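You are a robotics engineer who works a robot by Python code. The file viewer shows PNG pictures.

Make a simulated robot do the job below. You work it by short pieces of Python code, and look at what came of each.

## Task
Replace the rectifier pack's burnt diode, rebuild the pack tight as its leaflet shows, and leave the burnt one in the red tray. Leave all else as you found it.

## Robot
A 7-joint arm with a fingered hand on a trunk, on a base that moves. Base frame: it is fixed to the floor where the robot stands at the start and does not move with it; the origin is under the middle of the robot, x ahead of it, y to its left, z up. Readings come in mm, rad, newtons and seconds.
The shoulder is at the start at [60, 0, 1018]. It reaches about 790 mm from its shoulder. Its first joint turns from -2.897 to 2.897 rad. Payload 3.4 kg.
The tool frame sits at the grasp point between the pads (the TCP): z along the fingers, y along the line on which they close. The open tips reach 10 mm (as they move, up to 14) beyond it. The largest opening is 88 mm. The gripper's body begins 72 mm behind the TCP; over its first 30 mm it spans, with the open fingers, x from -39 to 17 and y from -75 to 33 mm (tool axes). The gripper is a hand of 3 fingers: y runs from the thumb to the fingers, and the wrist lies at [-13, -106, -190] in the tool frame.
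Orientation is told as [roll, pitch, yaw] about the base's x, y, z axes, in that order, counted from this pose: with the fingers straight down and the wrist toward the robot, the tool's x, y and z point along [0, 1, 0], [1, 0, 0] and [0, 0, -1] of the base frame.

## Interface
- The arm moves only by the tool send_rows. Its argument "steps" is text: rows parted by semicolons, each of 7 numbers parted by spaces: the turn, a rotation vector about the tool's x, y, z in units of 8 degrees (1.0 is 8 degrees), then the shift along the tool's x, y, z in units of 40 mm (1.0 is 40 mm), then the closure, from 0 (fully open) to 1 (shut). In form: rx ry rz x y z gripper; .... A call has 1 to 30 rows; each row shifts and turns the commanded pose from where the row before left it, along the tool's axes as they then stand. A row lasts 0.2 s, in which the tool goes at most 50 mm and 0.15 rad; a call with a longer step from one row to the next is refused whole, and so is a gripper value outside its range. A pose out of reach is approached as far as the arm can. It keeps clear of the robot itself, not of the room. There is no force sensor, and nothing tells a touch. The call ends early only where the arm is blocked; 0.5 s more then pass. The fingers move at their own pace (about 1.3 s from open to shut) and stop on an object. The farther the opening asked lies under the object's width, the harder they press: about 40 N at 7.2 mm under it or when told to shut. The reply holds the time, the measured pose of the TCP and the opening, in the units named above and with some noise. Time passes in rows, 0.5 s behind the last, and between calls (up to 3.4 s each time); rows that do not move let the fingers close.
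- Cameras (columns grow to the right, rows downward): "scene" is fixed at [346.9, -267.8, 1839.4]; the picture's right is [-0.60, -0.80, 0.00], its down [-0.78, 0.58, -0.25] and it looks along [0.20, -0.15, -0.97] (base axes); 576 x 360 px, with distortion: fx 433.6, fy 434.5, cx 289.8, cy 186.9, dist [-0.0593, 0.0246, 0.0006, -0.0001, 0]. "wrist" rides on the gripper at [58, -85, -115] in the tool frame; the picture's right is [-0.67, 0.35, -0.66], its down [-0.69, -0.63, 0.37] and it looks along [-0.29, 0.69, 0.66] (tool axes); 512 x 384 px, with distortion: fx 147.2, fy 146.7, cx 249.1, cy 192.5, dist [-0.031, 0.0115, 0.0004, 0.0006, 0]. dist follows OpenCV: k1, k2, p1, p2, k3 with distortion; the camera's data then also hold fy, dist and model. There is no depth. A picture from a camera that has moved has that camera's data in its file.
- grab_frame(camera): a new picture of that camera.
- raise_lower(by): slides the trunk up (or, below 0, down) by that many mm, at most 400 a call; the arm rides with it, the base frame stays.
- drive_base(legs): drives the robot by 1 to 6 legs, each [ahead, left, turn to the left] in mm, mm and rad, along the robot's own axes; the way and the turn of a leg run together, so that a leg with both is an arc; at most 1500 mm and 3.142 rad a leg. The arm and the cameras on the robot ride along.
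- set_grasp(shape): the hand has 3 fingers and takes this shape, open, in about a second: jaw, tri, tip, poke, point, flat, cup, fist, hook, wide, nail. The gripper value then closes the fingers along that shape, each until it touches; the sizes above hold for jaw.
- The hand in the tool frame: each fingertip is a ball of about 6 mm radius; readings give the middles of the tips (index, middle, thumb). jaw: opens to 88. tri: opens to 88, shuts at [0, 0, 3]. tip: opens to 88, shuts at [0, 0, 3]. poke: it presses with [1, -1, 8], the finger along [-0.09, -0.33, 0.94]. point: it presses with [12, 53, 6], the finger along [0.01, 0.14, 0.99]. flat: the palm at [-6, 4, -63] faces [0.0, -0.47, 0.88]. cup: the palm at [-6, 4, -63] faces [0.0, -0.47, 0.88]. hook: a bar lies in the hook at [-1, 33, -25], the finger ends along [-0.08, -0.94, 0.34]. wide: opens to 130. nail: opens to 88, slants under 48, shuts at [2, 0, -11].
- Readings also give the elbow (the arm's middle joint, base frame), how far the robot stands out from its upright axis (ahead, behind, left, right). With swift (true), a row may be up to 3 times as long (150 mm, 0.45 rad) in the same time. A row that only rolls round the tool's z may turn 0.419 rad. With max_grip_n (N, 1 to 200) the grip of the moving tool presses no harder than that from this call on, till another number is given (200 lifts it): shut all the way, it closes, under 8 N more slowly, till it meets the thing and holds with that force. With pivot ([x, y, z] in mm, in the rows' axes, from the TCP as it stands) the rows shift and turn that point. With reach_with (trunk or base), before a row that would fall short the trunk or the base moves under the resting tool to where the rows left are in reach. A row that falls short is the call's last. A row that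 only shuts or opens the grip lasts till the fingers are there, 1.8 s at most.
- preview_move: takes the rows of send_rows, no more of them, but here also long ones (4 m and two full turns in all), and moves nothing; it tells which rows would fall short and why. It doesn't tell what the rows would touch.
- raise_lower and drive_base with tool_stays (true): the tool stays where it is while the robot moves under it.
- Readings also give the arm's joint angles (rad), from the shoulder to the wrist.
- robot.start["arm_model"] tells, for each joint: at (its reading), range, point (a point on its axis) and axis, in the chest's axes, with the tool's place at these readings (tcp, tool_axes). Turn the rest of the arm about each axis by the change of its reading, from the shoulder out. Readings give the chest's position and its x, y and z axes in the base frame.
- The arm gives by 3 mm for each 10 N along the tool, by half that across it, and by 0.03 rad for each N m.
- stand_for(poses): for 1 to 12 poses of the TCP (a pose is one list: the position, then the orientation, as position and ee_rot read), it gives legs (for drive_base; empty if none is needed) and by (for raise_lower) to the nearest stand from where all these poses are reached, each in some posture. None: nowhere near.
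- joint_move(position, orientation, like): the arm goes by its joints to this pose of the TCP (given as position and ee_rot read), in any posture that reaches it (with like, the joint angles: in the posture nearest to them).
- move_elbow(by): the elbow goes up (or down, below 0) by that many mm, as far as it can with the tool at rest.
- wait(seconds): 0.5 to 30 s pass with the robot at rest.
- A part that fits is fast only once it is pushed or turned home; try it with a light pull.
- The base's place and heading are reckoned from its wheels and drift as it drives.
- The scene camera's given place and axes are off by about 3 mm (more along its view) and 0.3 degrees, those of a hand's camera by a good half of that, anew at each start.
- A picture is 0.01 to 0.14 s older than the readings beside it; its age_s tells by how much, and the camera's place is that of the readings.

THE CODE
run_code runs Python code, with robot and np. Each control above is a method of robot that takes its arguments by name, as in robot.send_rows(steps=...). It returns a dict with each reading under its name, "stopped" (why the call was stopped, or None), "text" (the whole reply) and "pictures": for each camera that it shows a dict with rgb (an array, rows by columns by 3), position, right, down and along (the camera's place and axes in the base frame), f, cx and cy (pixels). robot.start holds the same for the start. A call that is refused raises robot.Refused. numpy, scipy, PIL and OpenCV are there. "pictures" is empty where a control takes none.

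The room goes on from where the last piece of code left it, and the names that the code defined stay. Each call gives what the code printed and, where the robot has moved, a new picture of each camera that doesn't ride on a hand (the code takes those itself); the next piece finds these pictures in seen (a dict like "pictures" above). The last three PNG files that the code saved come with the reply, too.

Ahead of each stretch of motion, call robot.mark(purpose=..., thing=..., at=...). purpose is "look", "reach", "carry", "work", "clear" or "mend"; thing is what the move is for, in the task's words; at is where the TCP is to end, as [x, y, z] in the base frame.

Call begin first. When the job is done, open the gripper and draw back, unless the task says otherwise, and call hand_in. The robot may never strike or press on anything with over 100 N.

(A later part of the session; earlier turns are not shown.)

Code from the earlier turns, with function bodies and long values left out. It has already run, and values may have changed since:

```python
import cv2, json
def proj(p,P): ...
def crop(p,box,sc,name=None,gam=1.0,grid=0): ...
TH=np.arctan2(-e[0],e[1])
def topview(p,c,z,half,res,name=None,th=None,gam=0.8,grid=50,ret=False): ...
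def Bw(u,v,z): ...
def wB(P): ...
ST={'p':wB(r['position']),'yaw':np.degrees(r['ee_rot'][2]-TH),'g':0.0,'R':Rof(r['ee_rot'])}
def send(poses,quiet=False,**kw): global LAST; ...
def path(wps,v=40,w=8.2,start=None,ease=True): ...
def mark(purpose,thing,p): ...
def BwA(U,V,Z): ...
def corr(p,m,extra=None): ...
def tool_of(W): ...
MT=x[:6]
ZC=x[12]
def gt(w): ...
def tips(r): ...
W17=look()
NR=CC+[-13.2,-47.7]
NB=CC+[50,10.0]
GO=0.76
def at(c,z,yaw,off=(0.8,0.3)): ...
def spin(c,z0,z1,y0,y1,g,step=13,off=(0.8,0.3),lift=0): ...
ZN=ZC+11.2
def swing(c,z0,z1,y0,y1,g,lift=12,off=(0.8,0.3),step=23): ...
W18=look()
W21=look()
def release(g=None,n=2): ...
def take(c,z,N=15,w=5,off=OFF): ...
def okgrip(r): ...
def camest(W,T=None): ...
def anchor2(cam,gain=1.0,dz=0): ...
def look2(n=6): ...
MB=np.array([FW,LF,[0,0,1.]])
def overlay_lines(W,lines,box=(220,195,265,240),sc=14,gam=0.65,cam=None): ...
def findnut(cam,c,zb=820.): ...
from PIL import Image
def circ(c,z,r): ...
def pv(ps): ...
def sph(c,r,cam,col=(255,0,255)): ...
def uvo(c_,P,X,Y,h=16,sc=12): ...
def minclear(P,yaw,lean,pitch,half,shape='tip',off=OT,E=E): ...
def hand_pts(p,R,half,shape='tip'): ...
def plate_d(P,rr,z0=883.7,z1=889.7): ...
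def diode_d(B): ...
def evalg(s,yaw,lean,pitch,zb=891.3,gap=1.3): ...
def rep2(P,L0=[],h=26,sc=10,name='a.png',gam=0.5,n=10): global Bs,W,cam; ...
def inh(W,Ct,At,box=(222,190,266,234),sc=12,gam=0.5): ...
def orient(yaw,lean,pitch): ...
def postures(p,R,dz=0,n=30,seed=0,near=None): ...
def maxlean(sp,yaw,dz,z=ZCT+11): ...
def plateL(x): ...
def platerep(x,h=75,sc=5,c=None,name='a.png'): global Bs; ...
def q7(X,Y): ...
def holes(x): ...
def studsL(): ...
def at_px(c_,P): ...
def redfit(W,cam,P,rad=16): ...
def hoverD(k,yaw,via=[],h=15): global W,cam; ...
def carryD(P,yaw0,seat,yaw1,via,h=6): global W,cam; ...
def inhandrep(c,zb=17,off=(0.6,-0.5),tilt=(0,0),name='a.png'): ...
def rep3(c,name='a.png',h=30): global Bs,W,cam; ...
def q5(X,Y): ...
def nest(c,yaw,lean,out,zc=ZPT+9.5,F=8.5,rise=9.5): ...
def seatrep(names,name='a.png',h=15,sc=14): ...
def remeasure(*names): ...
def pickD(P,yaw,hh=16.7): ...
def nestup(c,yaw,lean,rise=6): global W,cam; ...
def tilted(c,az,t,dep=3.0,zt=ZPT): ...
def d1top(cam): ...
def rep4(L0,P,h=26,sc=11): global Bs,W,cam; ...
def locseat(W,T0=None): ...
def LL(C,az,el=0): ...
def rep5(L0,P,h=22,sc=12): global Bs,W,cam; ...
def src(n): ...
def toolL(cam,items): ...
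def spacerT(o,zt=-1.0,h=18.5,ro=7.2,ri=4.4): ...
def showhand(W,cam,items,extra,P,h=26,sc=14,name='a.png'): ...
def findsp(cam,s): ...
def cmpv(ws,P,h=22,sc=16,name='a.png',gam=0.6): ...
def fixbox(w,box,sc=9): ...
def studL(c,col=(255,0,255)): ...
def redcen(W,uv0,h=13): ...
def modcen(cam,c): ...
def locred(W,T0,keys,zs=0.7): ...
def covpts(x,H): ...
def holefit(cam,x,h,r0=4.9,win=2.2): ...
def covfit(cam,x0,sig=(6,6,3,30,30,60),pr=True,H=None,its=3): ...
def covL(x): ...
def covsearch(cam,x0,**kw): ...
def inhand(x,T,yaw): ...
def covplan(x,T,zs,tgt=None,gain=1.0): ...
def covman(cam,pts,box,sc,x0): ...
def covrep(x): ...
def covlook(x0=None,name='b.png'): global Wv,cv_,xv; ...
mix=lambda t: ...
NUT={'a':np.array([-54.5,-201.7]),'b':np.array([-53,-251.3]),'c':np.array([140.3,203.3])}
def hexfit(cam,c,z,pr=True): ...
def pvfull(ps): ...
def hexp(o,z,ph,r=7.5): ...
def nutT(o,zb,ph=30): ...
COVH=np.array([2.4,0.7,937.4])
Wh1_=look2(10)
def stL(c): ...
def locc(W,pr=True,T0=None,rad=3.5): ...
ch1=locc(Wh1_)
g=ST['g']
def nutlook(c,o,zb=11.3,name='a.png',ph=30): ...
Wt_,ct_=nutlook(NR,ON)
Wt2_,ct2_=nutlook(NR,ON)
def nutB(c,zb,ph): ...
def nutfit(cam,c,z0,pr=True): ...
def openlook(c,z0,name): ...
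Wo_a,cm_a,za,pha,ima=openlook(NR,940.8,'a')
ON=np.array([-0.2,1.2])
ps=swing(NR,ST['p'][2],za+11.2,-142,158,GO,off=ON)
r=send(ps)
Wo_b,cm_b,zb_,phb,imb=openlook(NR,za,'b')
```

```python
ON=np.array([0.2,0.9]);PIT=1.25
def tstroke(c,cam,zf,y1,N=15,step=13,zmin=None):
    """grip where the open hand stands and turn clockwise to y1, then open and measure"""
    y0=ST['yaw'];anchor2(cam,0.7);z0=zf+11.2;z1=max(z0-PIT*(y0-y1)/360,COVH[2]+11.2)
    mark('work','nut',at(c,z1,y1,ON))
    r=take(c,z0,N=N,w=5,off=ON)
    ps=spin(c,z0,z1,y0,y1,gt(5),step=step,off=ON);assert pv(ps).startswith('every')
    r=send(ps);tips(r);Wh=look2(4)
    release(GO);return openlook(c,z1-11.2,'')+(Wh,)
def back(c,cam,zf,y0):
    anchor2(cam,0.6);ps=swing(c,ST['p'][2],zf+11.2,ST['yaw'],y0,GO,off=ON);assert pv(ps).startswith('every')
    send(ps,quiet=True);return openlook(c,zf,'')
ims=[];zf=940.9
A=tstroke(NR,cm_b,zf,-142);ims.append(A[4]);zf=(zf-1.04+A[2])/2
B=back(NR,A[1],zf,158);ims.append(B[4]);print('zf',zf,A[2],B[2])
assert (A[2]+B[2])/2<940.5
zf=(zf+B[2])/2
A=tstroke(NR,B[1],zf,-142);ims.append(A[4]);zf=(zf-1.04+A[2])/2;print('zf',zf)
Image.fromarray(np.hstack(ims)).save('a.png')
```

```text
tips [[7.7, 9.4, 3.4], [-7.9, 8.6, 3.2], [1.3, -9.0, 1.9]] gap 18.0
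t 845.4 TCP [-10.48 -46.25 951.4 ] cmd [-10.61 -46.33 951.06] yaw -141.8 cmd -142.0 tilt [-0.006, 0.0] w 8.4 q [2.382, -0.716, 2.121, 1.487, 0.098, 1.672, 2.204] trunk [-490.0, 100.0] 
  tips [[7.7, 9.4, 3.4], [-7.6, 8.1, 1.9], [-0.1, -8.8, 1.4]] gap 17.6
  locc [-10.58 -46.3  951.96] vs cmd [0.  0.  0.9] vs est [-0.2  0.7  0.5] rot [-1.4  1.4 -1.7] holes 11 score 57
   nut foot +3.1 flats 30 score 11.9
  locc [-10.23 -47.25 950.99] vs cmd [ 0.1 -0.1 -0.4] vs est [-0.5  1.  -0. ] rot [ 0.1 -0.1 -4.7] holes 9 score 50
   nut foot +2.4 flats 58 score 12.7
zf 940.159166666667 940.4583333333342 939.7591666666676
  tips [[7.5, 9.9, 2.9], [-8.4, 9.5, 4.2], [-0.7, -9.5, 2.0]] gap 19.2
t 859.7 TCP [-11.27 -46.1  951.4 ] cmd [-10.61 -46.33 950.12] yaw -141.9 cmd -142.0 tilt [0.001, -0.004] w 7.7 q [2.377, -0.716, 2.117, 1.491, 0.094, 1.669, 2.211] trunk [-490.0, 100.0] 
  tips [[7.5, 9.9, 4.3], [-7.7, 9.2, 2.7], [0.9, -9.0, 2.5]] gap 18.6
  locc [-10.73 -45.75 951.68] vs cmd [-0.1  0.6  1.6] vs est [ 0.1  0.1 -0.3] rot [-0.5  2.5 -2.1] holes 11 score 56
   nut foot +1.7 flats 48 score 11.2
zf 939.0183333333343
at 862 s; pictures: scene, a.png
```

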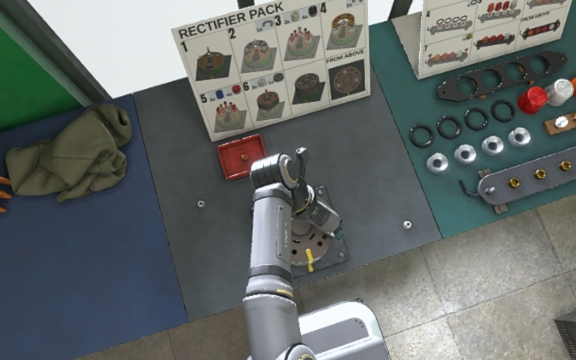

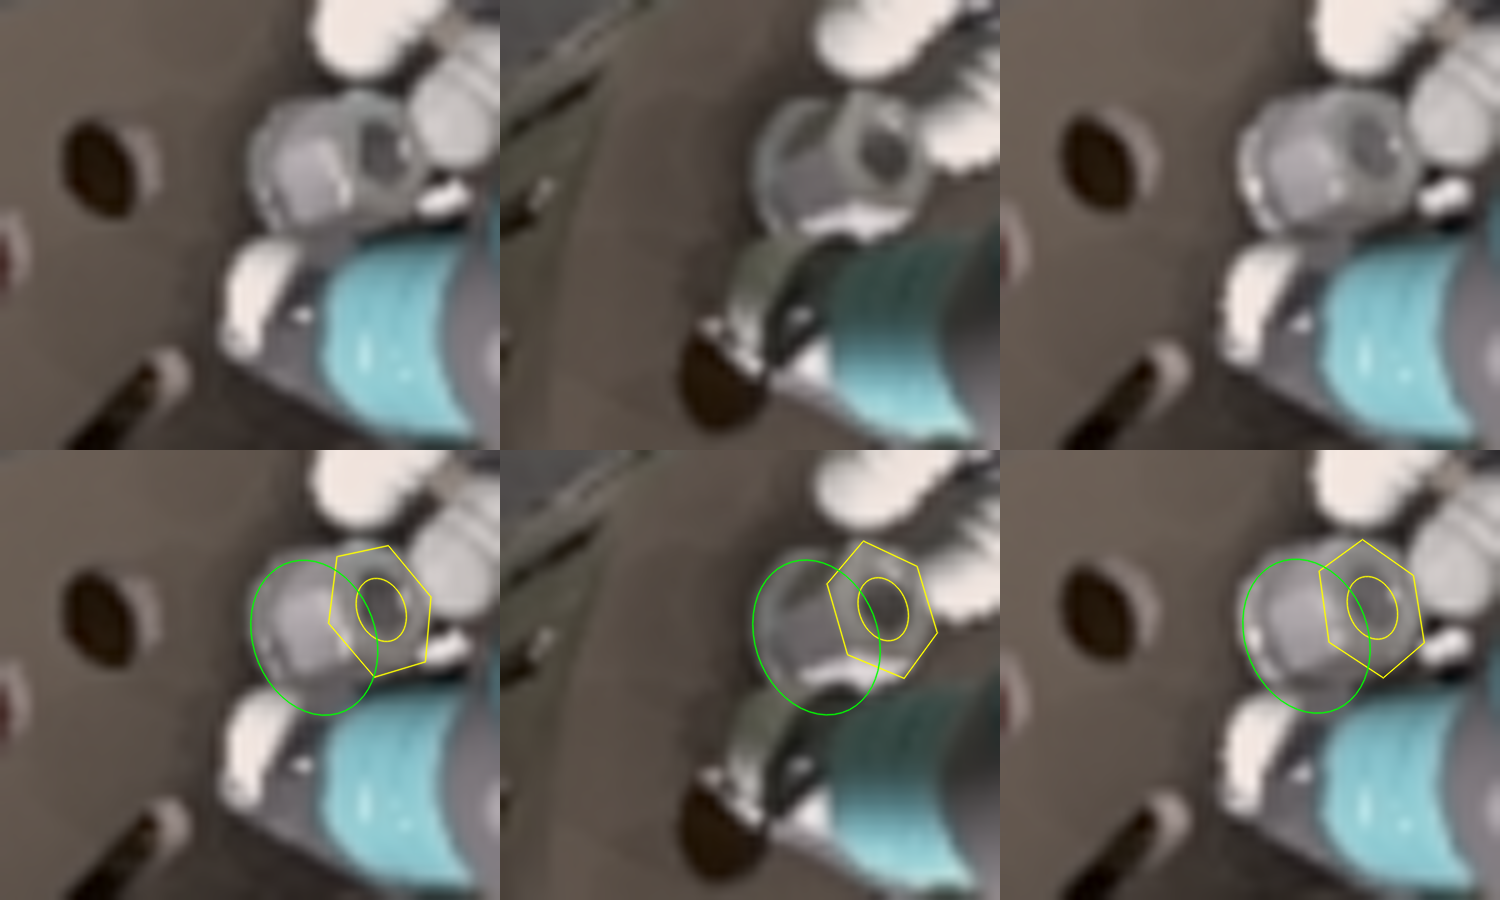

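```python
def nutfit(cam,c,z0,pr=True,full=False,dz=2.4):
    im=np.array(cam['rgb'],np.float32).mean(-1);imu=cv2.resize(im,None,fx=4,fy=4,interpolation=cv2.INTER_CUBIC)
    def val(P):
        uv=((proj(cam,BwA(P[...,0],P[...,1],P[...,2]))+.5)*4-.5).astype(np.float32).reshape(1,-1,2);return cv2.remap(imu,uv[...,0],uv[...,1],cv2.INTER_LINEAR).ravel()
    cp=wB(cam['position']);az=np.degrees(np.arctan2(cp[1]-c[1],cp[0]-c[0]));side=np.array([-np.sin(np.radians(az)),np.cos(np.radians(az))])
    an=np.radians(np.arange(0,360,6.));fl=np.radians(az+np.arange(-100,45,5.));out=[]
    def e(cc,a,r_,z):
        f=lambda d:np.c_[cc[0]+(r_+d)*np.cos(a),cc[1]+(r_+d)*np.sin(a),z+0*a];return np.sqrt(np.abs(val(f(0.6))-val(f(-0.6)))).mean()
    for s in np.arange(-1.5,1.6,0.3):
        cc=np.array(c)+s*side
        for z in np.arange(z0-dz,z0+dz+.01,0.2): out.append((0.7*e(cc,an,3.4,z+11.4)+e(cc,fl,8.7,z+0.5),z,s))
    _,z,s=max(out);cc=np.array(c)+s*side;o2=[];zz=z+np.arange(3,10.6,0.75)
    for ph in range(60):
        d=(np.degrees(an)-ph+30)%60-30;sc=e(cc,an,6.5/np.cos(np.radians(d)),z+11.4);v=[]
        for k in range(6):
            a=ph+30+60*k
            if abs((a-az+180)%360-180)<62:
                t=np.radians(a);p=cc+7.5*np.array([np.cos(t),np.sin(t)]);f=lambda q:np.c_[p[0]+q*side[0]+0*zz,p[1]+q*side[1]+0*zz,zz]
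                v.append(np.sqrt(np.abs(val(f(0.7))-val(f(-0.7)))).mean())
        o2.append((sc+0.8*np.mean(v),ph))
    s_,ph=max(o2)
    if pr: print('   nut foot +%.1f side %.1f flats %d (%.2f)'%(z-COVH[2],s,ph,s_/np.median([o[0] for o in o2])))
    return (z,ph,cc) if full else (z,ph)
ims=[];ims2=[]
for w,z0 in((W17,938.4),(W18,938.4),(W21,939.5),(Wo_a,941),(Wo_b,941),(B[0],940),(A[0],939)):
    cm=locc(w,T0=w.get('est',w['cmd']));z,ph,cc=nutfit(cm,NR,z0,full=True)
    ims.append(crop(w,(222,203,252,233),8,gam=0.75));ims2.append(overlay_lines(w,nutB(cc,z,ph),(222,203,252,233),8,0.75,cm))
Image.fromarray(np.vstack([np.hstack(ims),np.hstack(ims2)])).save('a.png')
```

```text
locc [-10.23 -46.28 949.14] vs cmd [ 0.6  0.7 -0.3] vs est [ 0.6  0.7 -0.3] rot [-0.5  2.1 -5.5] holes 9 score 50
   nut foot +1.2 side 0.3 flats 39 (1.19)
  locc [-11.1  -46.04 948.69] vs cmd [ 0.3  0.2 -1.2] vs est [ 0.3  0.2 -1.2] rot [0.6 2.4 2.9] holes 11 score 54
   nut foot +0.4 side -0.6 flats 47 (1.46)
  locc [ -9.94 -45.05 950.73] vs cmd [ 0.7  1.4 -0.4] vs est [ 0.7  1.4 -0.4] rot [ 1.9  1.8 -3.7] holes 9 score 51
   nut foot +1.7 side 0.6 flats 22 (1.21)
  locc [ -8.79 -47.23 951.95] vs cmd [ 0.9 -0.2  0.1] vs est [-0.9  0.3 -0.3] rot [1.1 2.2 2.9] holes 11 score 57
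   nut foot +3.8 side -0.9 flats 10 (1.31)
  locc [ -9.43 -47.44 951.58] vs cmd [ 0.7  0.2 -0.8] vs est [-1.2  0.9 -0.6] rot [-0.9 -0.6 -2.3] holes 9 score 51
   nut foot +3.0 side -0.6 flats 13 (1.21)
  locc [-10.23 -47.25 950.99] vs cmd [ 0.1 -0.1 -0.4] vs est [-0.5  1.  -0. ] rot [ 0.1 -0.1 -4.7] holes 9 score 50
   nut foot +2.4 side -0.6 flats 4 (1.13)
  locc [-10.73 -45.75 951.68] vs cmd [-0.1  0.6  1.6] vs est [ 0.1  0.1 -0.3] rot [-0.5  2.5 -2.1] holes 11 score 56
   nut foot +1.6 side -0.9 flats 8 (1.35)
at 862 s; pictures: a.png
```

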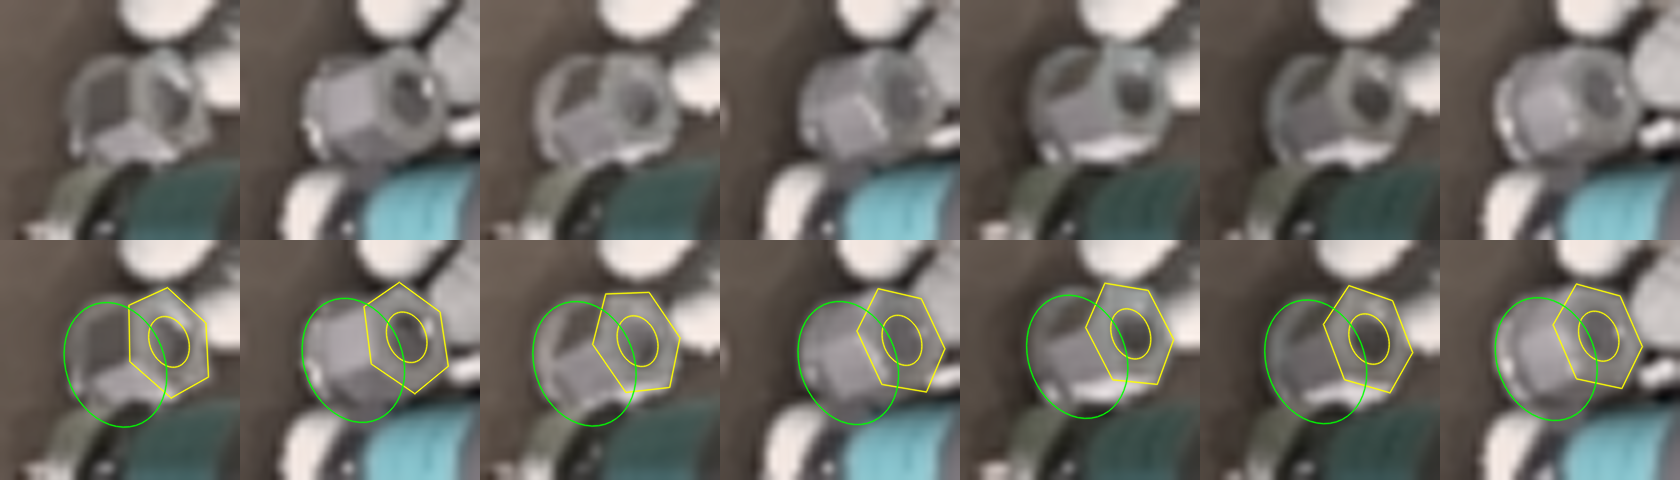

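```python
ims=[];zf=938.9
B=back(NR,A[1],zf,158);ims.append(B[4])
A=tstroke(NR,B[1],zf,-142);ims.append(A[4]);zf=937.9
B=back(NR,A[1],zf,158);ims.append(B[4])
Image.fromarray(np.hstack(ims)).save('a.png')
```

```text
locc [-10.86 -47.82 951.62] vs cmd [-0.6 -0.6  1.5] vs est [-1.   1.2 -0.2] rot [-1.3  1.  -6. ] holes 9 score 50
   nut foot +1.5 side -0.9 flats 6 (1.14)
  tips [[6.6, 10.1, 3.0], [-7.3, 9.9, 2.3], [-0.1, -8.8, 2.4]] gap 18.8
t 872.6 TCP [ -8.66 -47.52 949.9 ] cmd [-10.61 -46.33 949.06] yaw -142.2 cmd -142.0 tilt [-0.007, -0.002] w 8.4 q [2.393, -0.717, 2.133, 1.487, 0.096, 1.67, 2.211] trunk [-490.0, 100.0] 
  tips [[6.5, 9.0, 2.8], [-7.0, 10.7, 3.9], [0.1, -8.6, 1.7]] gap 18.4
  locc [-10.54 -46.1  950.11] vs cmd [0.1 0.2 1.1] vs est [-1.6  1.  -0.1] rot [ 0.6  1.5 -1.5] holes 11 score 56
   nut foot +0.9 side -1.2 flats 10 (1.24)
  locc [ -9.53 -46.01 949.11] vs cmd [0.8 1.2 0. ] vs est [-0.6  1.8 -0.8] rot [ 2.8  0.4 -1.8] holes 9 score 48
   nut foot +-0.1 side -0.3 flats 6 (1.15)
at 878 s; pictures: scene, a.png
```

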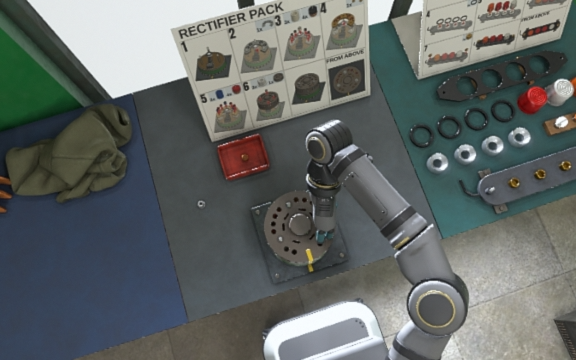

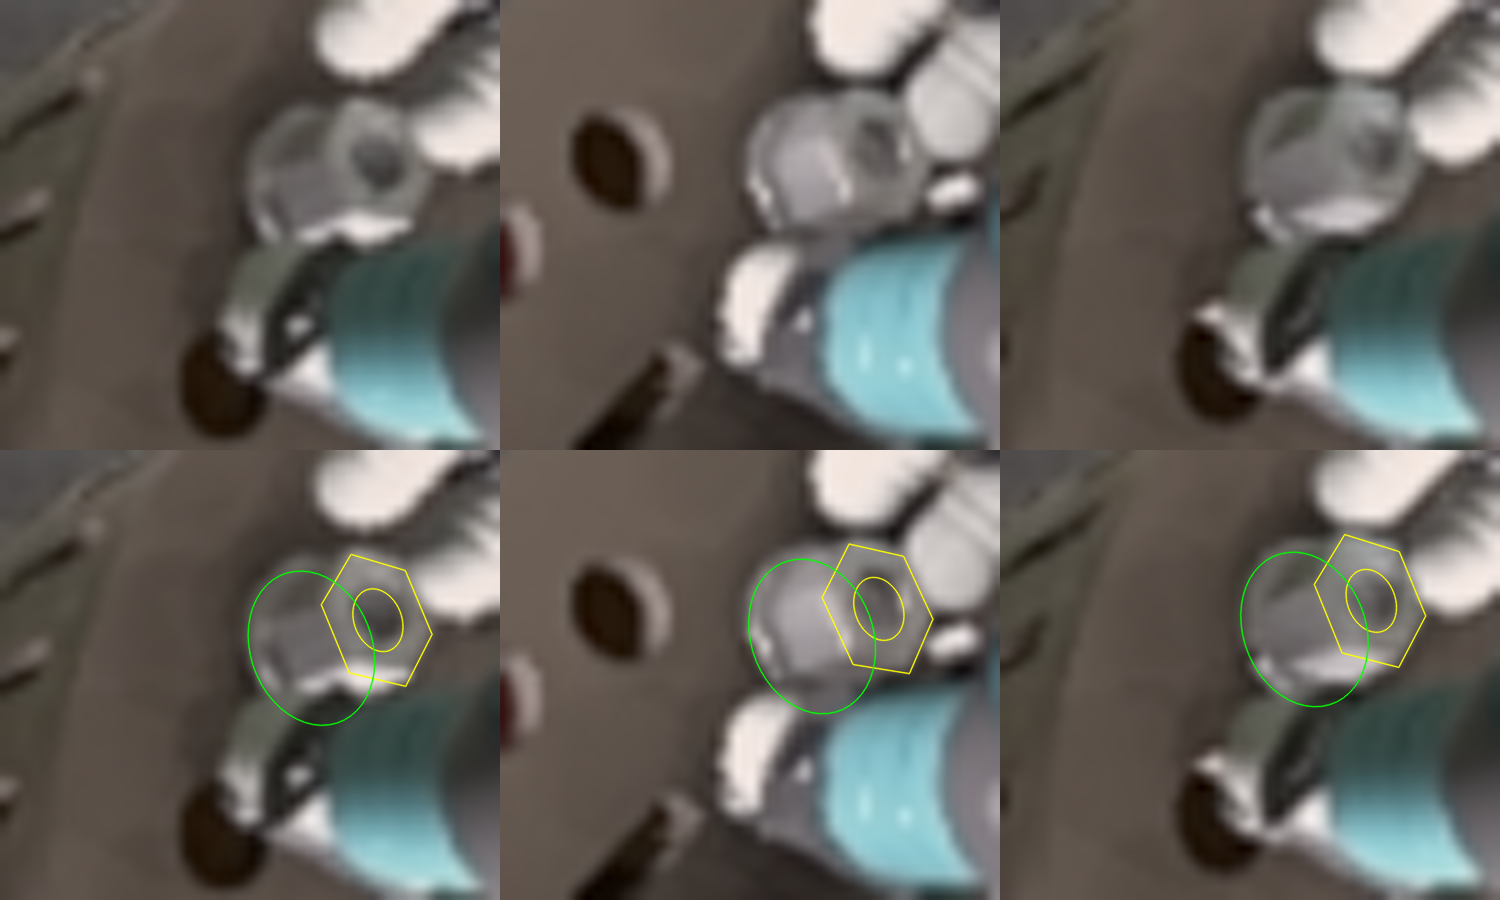

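```python
def twist(r):
    f=np.array(r['fingertips']);d=(f[0]+f[1])/2-f[2];return np.degrees(np.arctan2(d[0],d[1]))
def seg(c,y1,z,step=12):
    ps=spin(c,ST['p'][2],z,ST['yaw'],y1,gt(5),step=step,off=ON);assert pv(ps).startswith('every')
    r=send(ps,quiet=True);f=np.array(r['fingertips'])
    print('  yaw',y1,'twist %.0f'%twist(r),f.tolist(),'yaw err %.1f'%((np.degrees(r['ee_rot'][2]-TH)-y1+180)%360-180))
    return r,crop(look2(3),(215,200,255,240),8,gam=0.75)
anchor2(B[1],0.7);mark('work','nut',at(NR,ZN,0,ON))
r=take(NR,948.9,N=20,w=5,off=ON);print(twist(r));ims=[crop(look2(3),(215,200,255,240),8,gam=0.75)]
for y1 in(98,58,18,-22):
    r,im=seg(NR,y1,948.7);ims.append(im)
    if twist(r)>12 or not okgrip(r): break
Image.fromarray(np.hstack(ims)).save('a.png')
```

```text
tips [[7.4, 9.1, 1.8], [-8.6, 10.9, 3.1], [0.4, -7.7, 3.0]] gap 17.7
-3.2336121248878644
  yaw 98 twist 3 [[7.4, 9.1, 1.8], [-7.3, 10.8, 3.0], [-0.9, -7.8, 2.3]] yaw err -0.5
  yaw 58 twist 1 [[6.9, 8.9, 3.1], [-8.3, 9.6, 2.3], [-0.9, -7.8, 2.3]] yaw err -0.2
  yaw 18 twist -1 [[8.5, 9.2, 3.3], [-7.5, 8.9, 2.1], [0.7, -8.8, 2.0]] yaw err -0.1
  yaw -22 twist 1 [[8.5, 9.2, 3.3], [-7.5, 8.9, 2.1], [0.2, -8.3, 1.7]] yaw err -0.0
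at 886 s; pictures: scene, a.png
```

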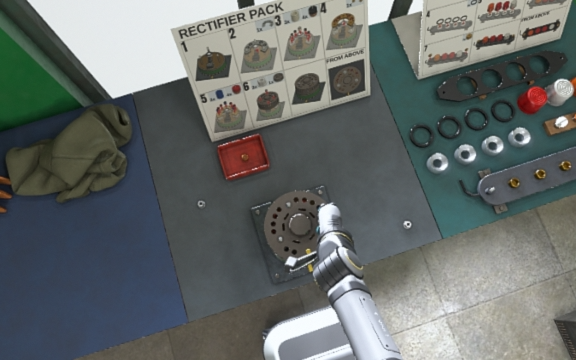

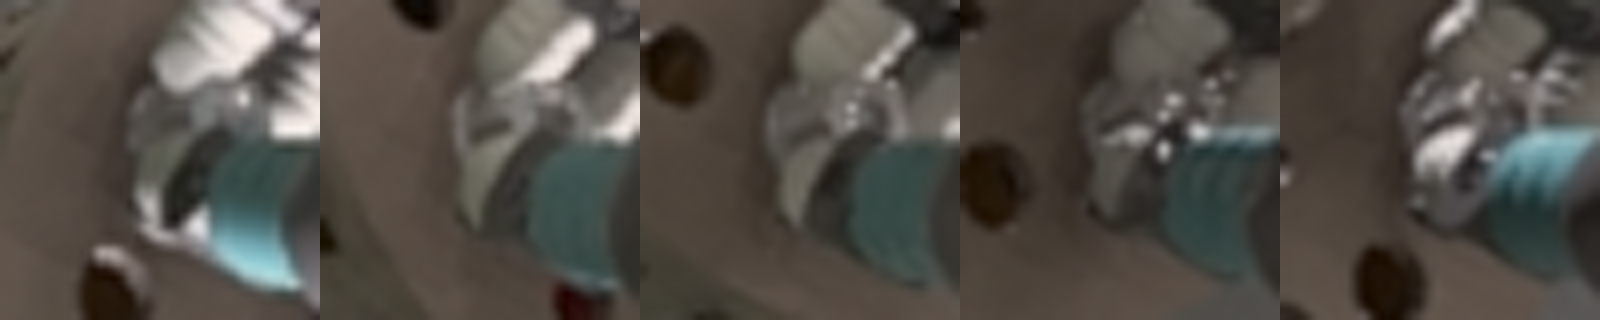

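```python
ims=[]
for y1 in(-62,-102,-142):
    r,im=seg(NR,y1,948.5);ims.append(im)
    if twist(r)>12 or not okgrip(r): break
Image.fromarray(np.hstack(ims)).save('a.png')
```

```text
yaw -62 twist 1 [[8.5, 9.2, 3.3], [-7.5, 8.9, 2.1], [0.2, -8.3, 1.7]] yaw err -0.1
  yaw -102 twist 1 [[8.5, 9.2, 3.3], [-7.5, 8.9, 2.1], [0.2, -8.3, 1.7]] yaw err -0.1
  yaw -142 twist 7 [[7.3, 10.2, 3.6], [-7.2, 9.5, 2.4], [-2.1, -8.0, 2.2]] yaw err 0.1
at 891 s; pictures: scene, a.png
```

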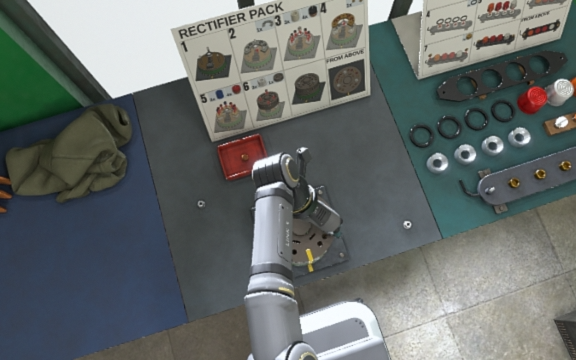

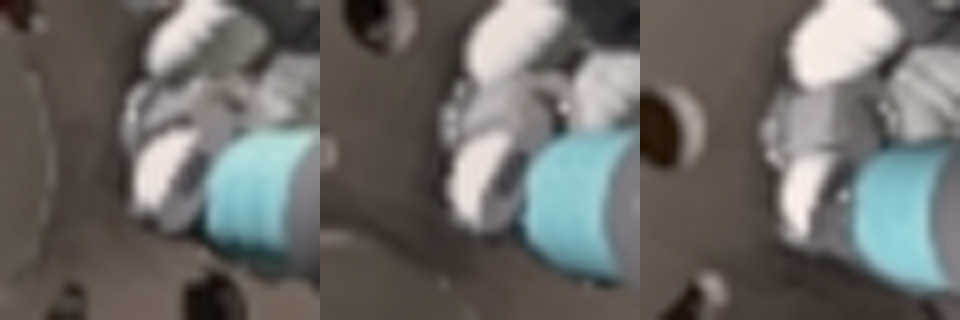

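```python
release(GO)
def openlook(c,z0,name=''):
    W=look2(8);cm=locc(W);z,ph,cc=nutfit(cm,c,z0,full=True)
    im=np.vstack([crop(W,(215,200,255,236),12,gam=0.75),overlay_lines(W,nutB(cc,z,ph),(215,200,255,236),12,0.75,cm)])
    return W,cm,z,ph,im
A5=openlook(NR,937.4)
Image.fromarray(np.hstack([A[4][:450],]) if False else np.hstack([np.vstack([crop(A[0],(215,200,255,236),12,gam=0.75),crop(W18,(215,200,255,236),12,gam=0.75)]),A5[4]])).save('a.png')
```

```text
locc [-10.9  -47.03 948.93] vs cmd [-0.3 -0.7  0.4] vs est [-1.9  1.  -0.2] rot [-0.1  2.5 -0.4] holes 11 score 54
   nut foot +0.0 side -0.6 flats 34 (1.12)
at 892 s; pictures: scene, a.png
```

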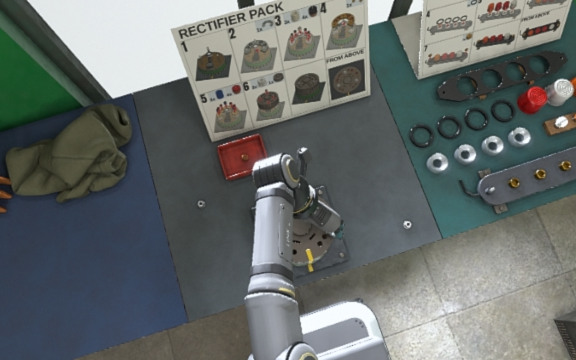

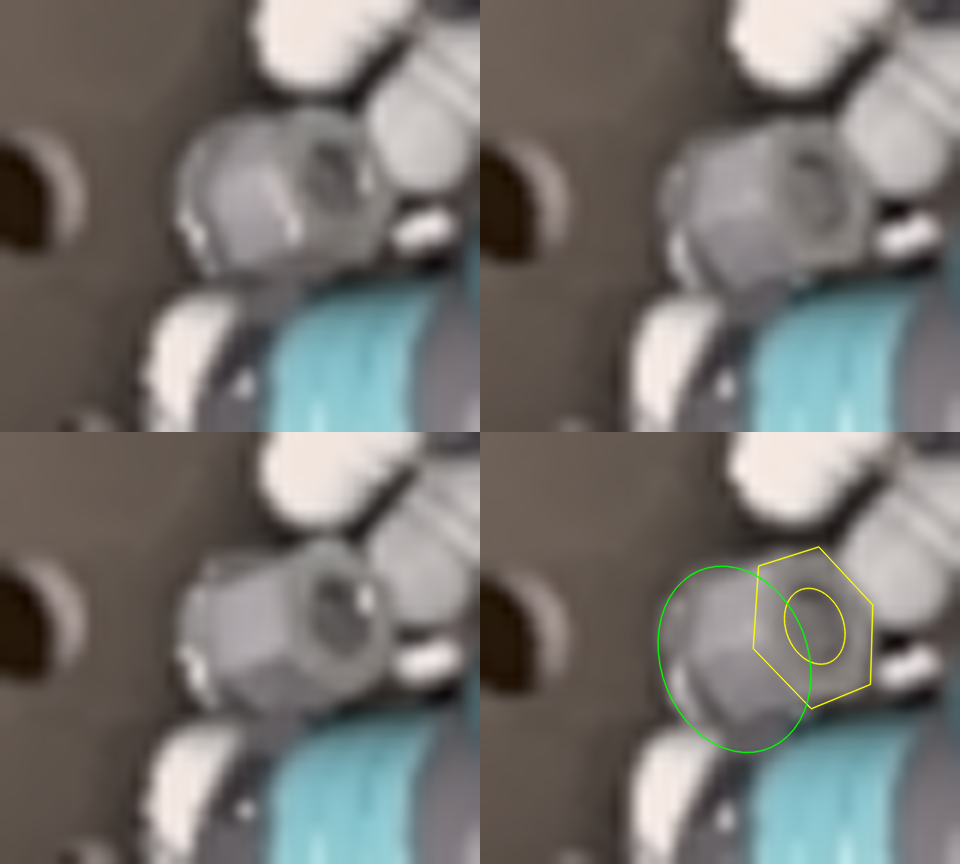

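```python
def shortback(c,cam,y0,z=948.7):
    anchor2(cam,0.6);ps=spin(c,ST['p'][2],z,ST['yaw'],y0,GO,step=20,off=ON);assert pv(ps).startswith('every');send(ps,quiet=True)
mark('work','nut',at(NR,948.7,-142,ON))
shortback(NR,A5[1],-86)
r=take(NR,948.7,N=28,w=5,off=ON);print(twist(r));ims=[crop(look2(3),(215,200,255,240),8,gam=0.75)]
for y1 in(-114,-142):
    r,im=seg(NR,y1,948.6,step=9);ims.append(im)
release(GO);A6=openlook(NR,937.4)
Image.fromarray(np.hstack(ims)).save('b.png')
Image.fromarray(np.hstack([A5[4],A6[4]])).save('a.png')
```

```text
tips [[5.7, 8.1, 2.9], [-3.6, 10.1, 2.5], [-3.1, -5.7, 1.7]] gap 14.8
15.663783524047924
  yaw -114 twist 10 [[8.3, 9.3, 3.2], [-6.5, 9.3, 3.8], [-2.1, -8.0, 2.2]] yaw err 0.1
  yaw -142 twist 15 [[7.4, 7.9, 1.9], [-6.2, 10.8, 3.6], [-4.0, -7.4, 1.0]] yaw err -0.2
  locc [-10.71 -46.21 948.97] vs cmd [-0.1  0.1  0.4] vs est [-1.1  0.7 -1. ] rot [-1.3  2.2  0.2] holes 11 score 56
   nut foot +0.4 side -0.9 flats 34 (1.16)
at 900 s; pictures: scene, b.png, a.png
```

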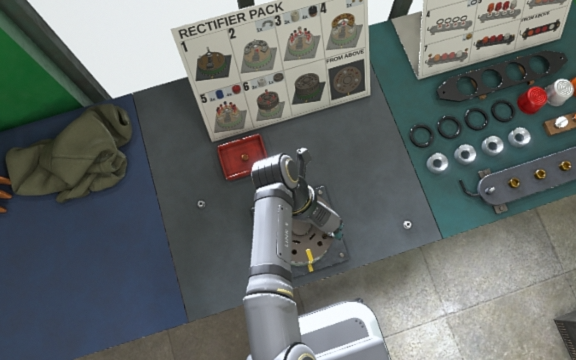

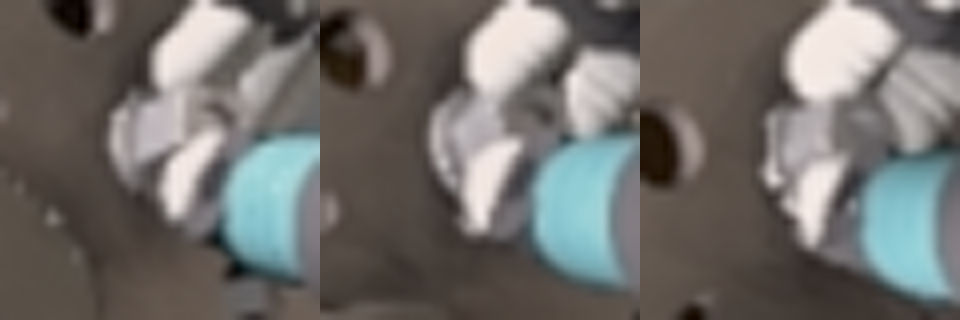

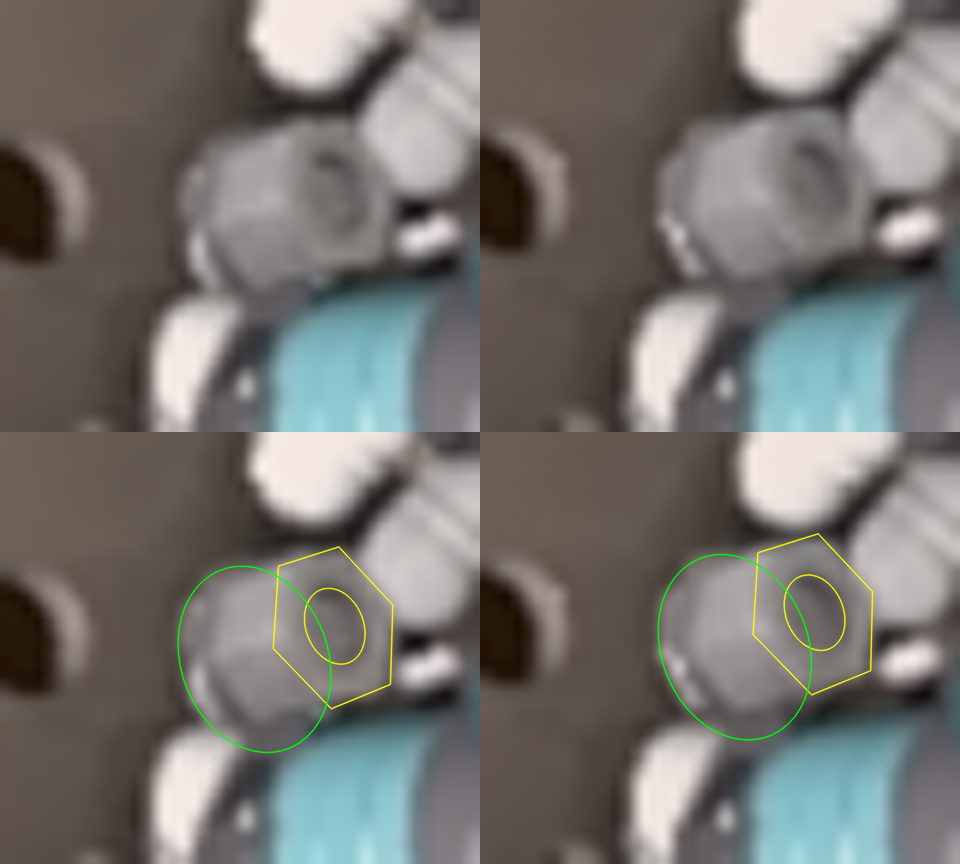

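```python
def drawhyp(im,rel,o=(0.5,0.9),zb=11.4,box=(215,200),sc=8,k=2):
    a=cv2.resize(im,None,fx=k,fy=k,interpolation=cv2.INTER_CUBIC);sc*=k;Pt,Rt=tool_of(A6[0]);cm=corr(A6[0],MT)
    if rel is None: return a
    for j in range(6):
        t=np.radians(rel+30+60*j);t2=t+np.pi/3;p=np.array([o[0]+7.5*np.sin(t),o[1]+7.5*np.cos(t)]);q=np.array([o[0]+7.5*np.sin(t2),o[1]+7.5*np.cos(t2)])
        segs=[np.array([[*p,zb-11.4],[*q,zb-11.4]])]
        if abs((np.degrees(t)-146+180)%360-180)<95: segs.append(np.array([[*p,zb-11.4],[*p,zb-1.7]]))
        for P in segs:
            uv=proj(cm,Pt+P@Rt.T);cv2.polylines(a,[(((uv-box+.5)*sc-.5)*16).astype(np.int32)],False,(255,255,0),1,cv2.LINE_AA,4)
    return a
cr=lambda a:a[80:480,140:540]
Image.fromarray(np.vstack([np.hstack([cr(drawhyp(i,None)) for i in ims]),np.hstack([cr(drawhyp(i,r_)) for i,r_ in zip(ims,(0,28,56))])])).save('a.png')
```

```text
at 900 s; pictures: a.png
```

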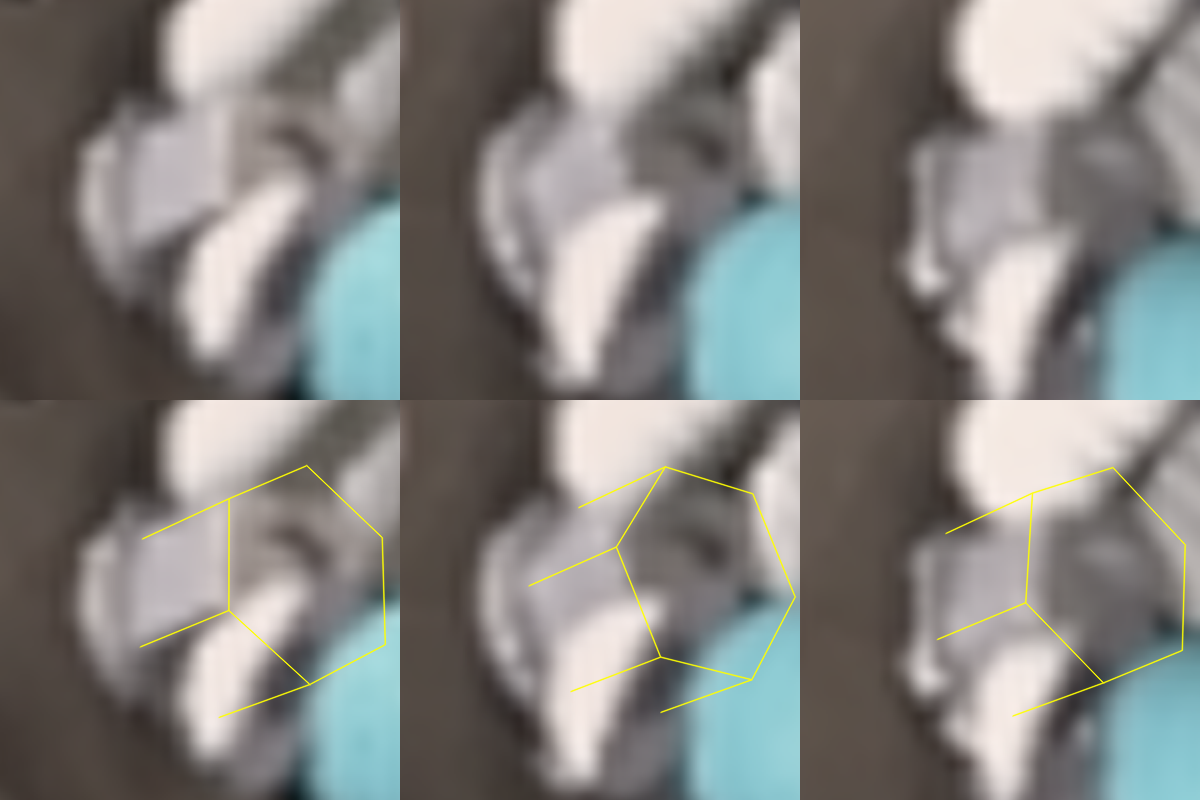

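```python
anchor2(A6[1],0.7);p0=ST['p'].copy();nb=NUT['b'];yn=-12.0;ONg=np.array([-0.2,1.2])
mark('clear','nut',p0+[0,0,26])
r=send([(p0+[0,0,6],-142,GO),(p0+[0,0,17],-140,GO),(p0+[-1,-3,27],-134,GO)],quiet=True)
mark('reach','nut',at(nb,831.0,yn,ONg))
ps=path([(np.r_[-25,-120,975],-85,0.72),(np.r_[-47,-225,915],-35,0.72),(at(nb,875,yn-3,ONg),yn-3,0.72),(at(nb,852,yn,ONg),yn,0.72,20)],v=40,w=8.3)
print(len(ps),pvfull(ps));assert pv(ps).startswith('every')
r=send(ps,max_grip_n=12);assert 'short' not in r['text']
Wnb=look2(8);cnb=camest(Wnb);print(Wnb['est'],Wnb['cmd'])
fb=findnut(cnb,nb);print(fb,nutfit(cnb,nb,820,full=True))
topview(cnb,Bw(*nb,0),831.4,20,0.06,name='a.png',grid=5);
for y0,y1 in((150,-150),(145,-155),(140,-160),(135,-165),(130,-150)):
    ps=[(np.r_[nb,831],yn,GO),(np.r_[nb,900],yn+20,GO),(np.r_[-20,-160,975],50,GO),(np.r_[30,-50,985],100,GO)]+[(np.r_[NB,965],y0,GO)]+[(np.r_[NB,950],y,GO) for y in np.linspace(y0,y1,11)]+[(np.r_[NB,960],y,GO) for y in np.linspace(y1,y0,11)]
    print(y0,y1,pv(ps))
```

```text
17 every row is in reach
fingertips at the last pose, as now bent (base frame): [[342.0, -599.0, 848.0], [334.0, -612.0, 848.0], [309.0, -588.0, 850.0]]
t 904.7 TCP [ -53.02 -250.95  852.3 ] cmd [ -54.13 -250.85  852.  ] yaw -12.1 cmd -12.0 tilt [0.001, 0.003] w 22.9 q [2.007, 0.878, 1.375, 2.176, -1.293, 0.438, 0.37] trunk [-490.0, 100.0] 
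[ -53.14 -250.75  852.55] [ -54.13 -250.85  852.  ]
   nut foot +-116.8 side -1.5 flats 44 (1.09)
(array([ -52.1 , -250.55]), np.float64(3.3421510536692667), np.float64(0.12316063814834344), 31) (np.float64(820.6000000000007), 44, array([ -51.95, -250.23]))
150 -150 every row is in reach
145 -155 would fall short: row 17 (row 17: joint 6 at its end (1 is at the shoulder); short by 6.0 mm and 0.0 rad; another posture of the arm reaches the last pose; with reach_with the robot looks for a place from which the rows are in reach)
140 -160 would fall short: row 17 (row 17: joint 6 at its end (1 is at the shoulder); short by 9.0 mm and 0.035 rad; another posture of the arm reaches the last pose; with reach_with the robot looks for a place from which the rows are in reach)
135 -165 would fall short: row 16, 17, 18 (row 16: joint 6 at its end (1 is at the shoulder); short by 2.0 mm and 0.07 rad; another posture of the arm reaches the last pose; with reach_with the robot looks for a place from which the rows are in reach)
130 -150 every row is in reach
at 905 s; pictures: scene, a.png
```

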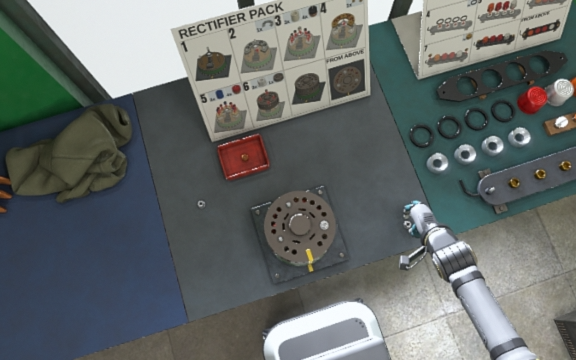

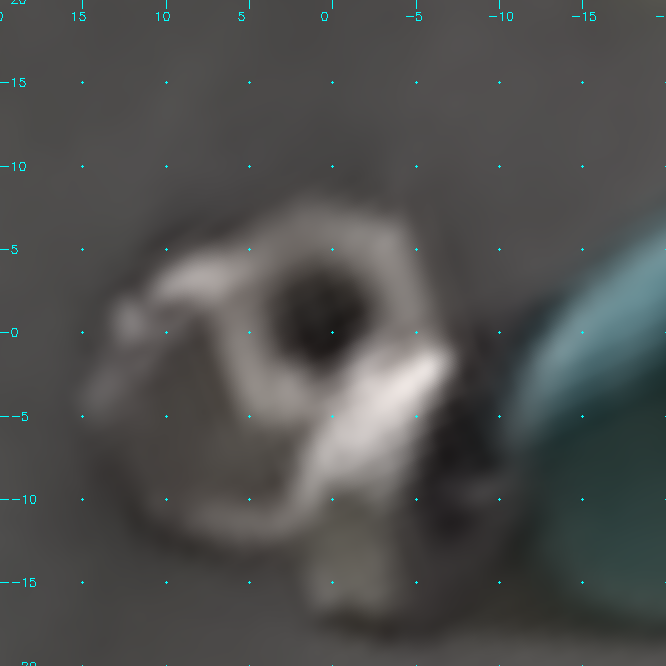

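```python
ST['p']=Wnb['est'].copy();nb=fb[0].copy()
ps=path([(at(nb,830.8,yn,ONg),yn,0.72,8)]);assert pv(ps).startswith('every')
r=send(ps);assert 'short' not in r['text']
YB0,YB1=147,-147
mark('carry','nut',at(NB,953,YB0,ONg))
r=take(nb,830.8,N=12,w=5,off=ONg);print(okgrip(r));assert okgrip(r)
Wng2=look2(8);cng2=camest(Wng2);cng2['true']=Wng2['est'];print(Wng2['est'],Wng2['cmd'])
showhand(Wng2,cng2,nutT(ONg,11.3),[],np.r_[nb,826],h=20,sc=18,name='b.png')
def gripc(r):
    f=np.array(r['fingertips'])[:,:2];A_=2*(f[1:]-f[0]);b_=(f[1:]**2).sum(1)-(f[0]**2).sum();return np.linalg.solve(A_,b_)
print(gripc(r))
g=ST['g'];p0=ST['p'].copy()
psC=path([(p0+[0,0,25],yn+4,g),(np.r_[-35,-205,935],35,g),(np.r_[15,-95,980],92,g),(at(NB,973,YB0-7,ONg),YB0-7,g),(at(NB,963,YB0,ONg),YB0,g,12)],v=36,w=8.3)
print(len(psC),pv(psC));assert pv(psC).startswith('every')
r=send(psC);tips(r);print(gripc(r));assert 'short' not in r['text']
Wh2_,ch2=nutlook(NB,ONg)
```

```text
t 906.5 TCP [ -52.78 -250.12  829.8 ] cmd [ -53.23 -250.1   830.8 ] yaw -12.1 cmd -12.0 tilt [0.001, 0.002] w 22.9 q [1.953, 0.885, 1.286, 2.18, -1.405, 0.384, 0.463] trunk [-490.0, 100.0] 
  tips [[6.7, 7.8, 2.9], [-7.6, 9.9, 4.5], [0.1, -10.6, 2.6]] gap 19.4
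True
[ -52.96 -249.94  830.45] [ -53.23 -250.1   830.8 ]
[-1.69  0.42]
21 every row is in reach
t 913.1 TCP [ 54.11   9.88 961.7 ] cmd [ 52.91   9.84 963.  ] yaw 146.8 cmd 147.0 tilt [-0.003, 0.001] w 7.2 q [0.485, 1.07, 1.073, 0.833, -0.375, 2.009, -2.213] trunk [-490.0, 100.0] 
  tips [[6.8, 6.9, 2.5], [-6.4, 10.5, 2.6], [0.1, -10.6, 2.6]] gap 19.3
[-2.1   0.27]
  locc [ 51.9   10.66 961.55] vs cmd [-1.   0.8 -1.5] vs est [-1.9  1.1 -0.9] rot [ 2.6 -0.3 -0.6] holes 9 score 45
   stud in tool [-0.1 -0.1 24.2]
at 913 s; pictures: scene, b.png, a.png
```

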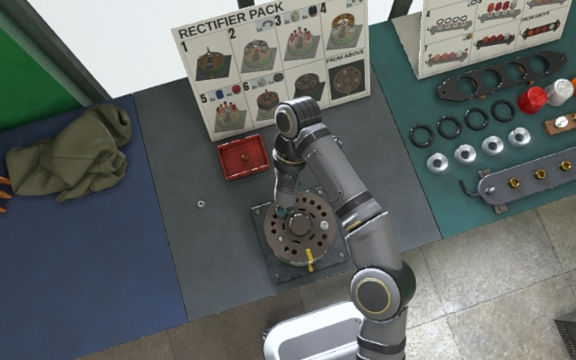

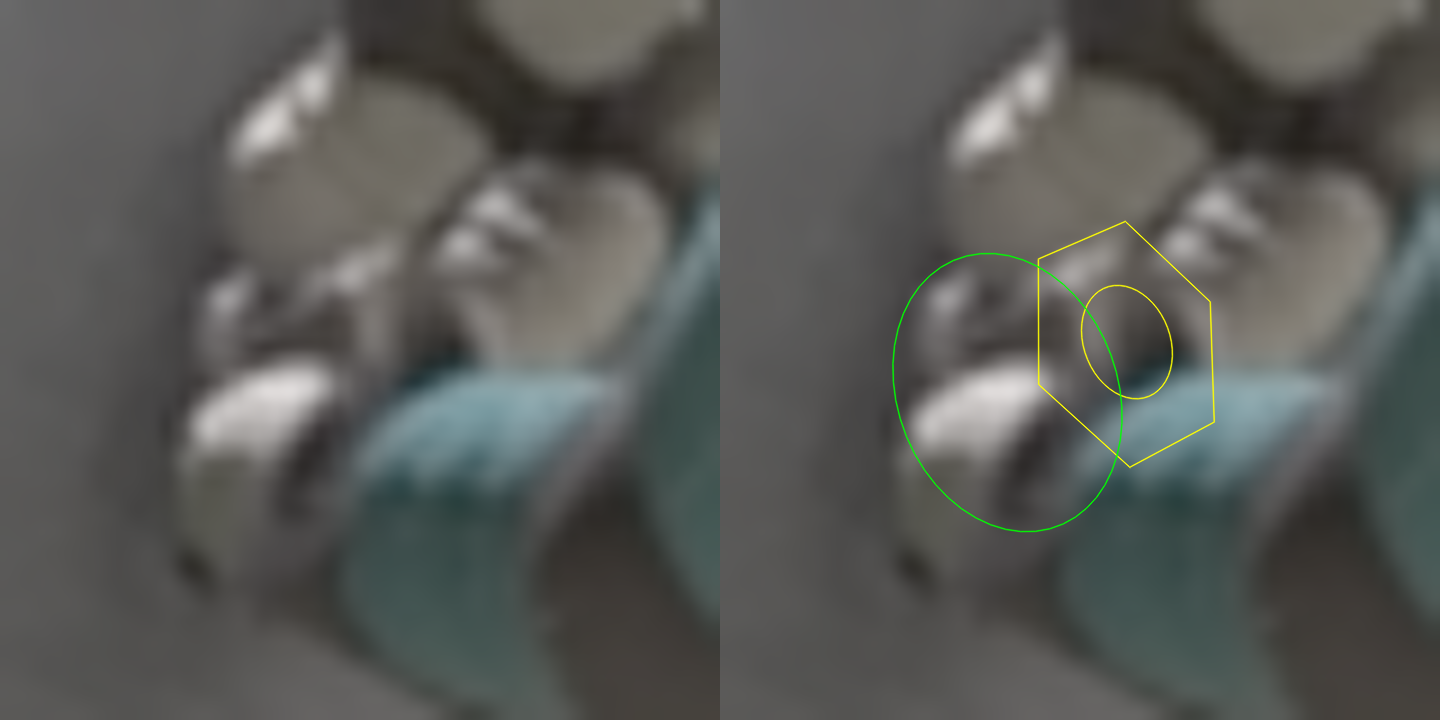

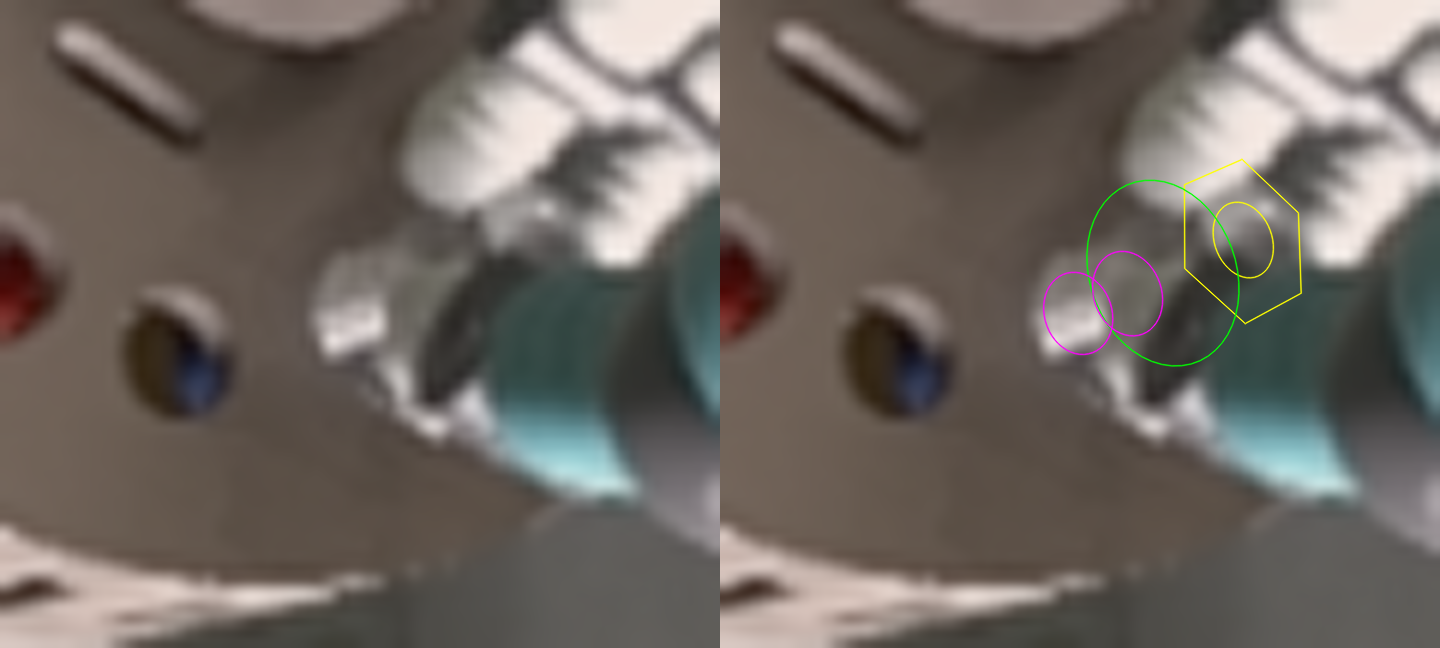

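```python
def enh(W,box=(224,204,254,234),sc=18,lo=55,hi=175):
    a=np.array(W['rgb'],np.float32)[box[1]:box[3],box[0]:box[2]];a=cv2.resize(a,None,fx=sc,fy=sc,interpolation=cv2.INTER_LANCZOS4)
    return (255*np.clip((a-lo)/(hi-lo),0,1)).astype(np.uint8).copy()
def drawT(a,W,items,box=(224,204),sc=18):
    Pt,Rt=tool_of(W);cm=corr(W,MT);a=a.copy()
    for P,col in items:
        uv=proj(cm,Pt+P@Rt.T);cv2.polylines(a,[(((uv-box+.5)*sc-.5)*16).astype(np.int32)],False,col,1,cv2.LINE_AA,4)
    return a
Wh2b=look2(16)
row=[(Wh1_,(-1,2.5),11.3),(Wng2,(-1.3,0.9),10.3),(Wh2b,(-1.3,0.9),10.3)]
Image.fromarray(np.vstack([np.hstack([enh(w) for w,o,z in row]),np.hstack([drawT(enh(w),w,nutT(o,z)) for w,o,z in row])])).save('a.png')
```

```text
at 913 s; pictures: a.png
```

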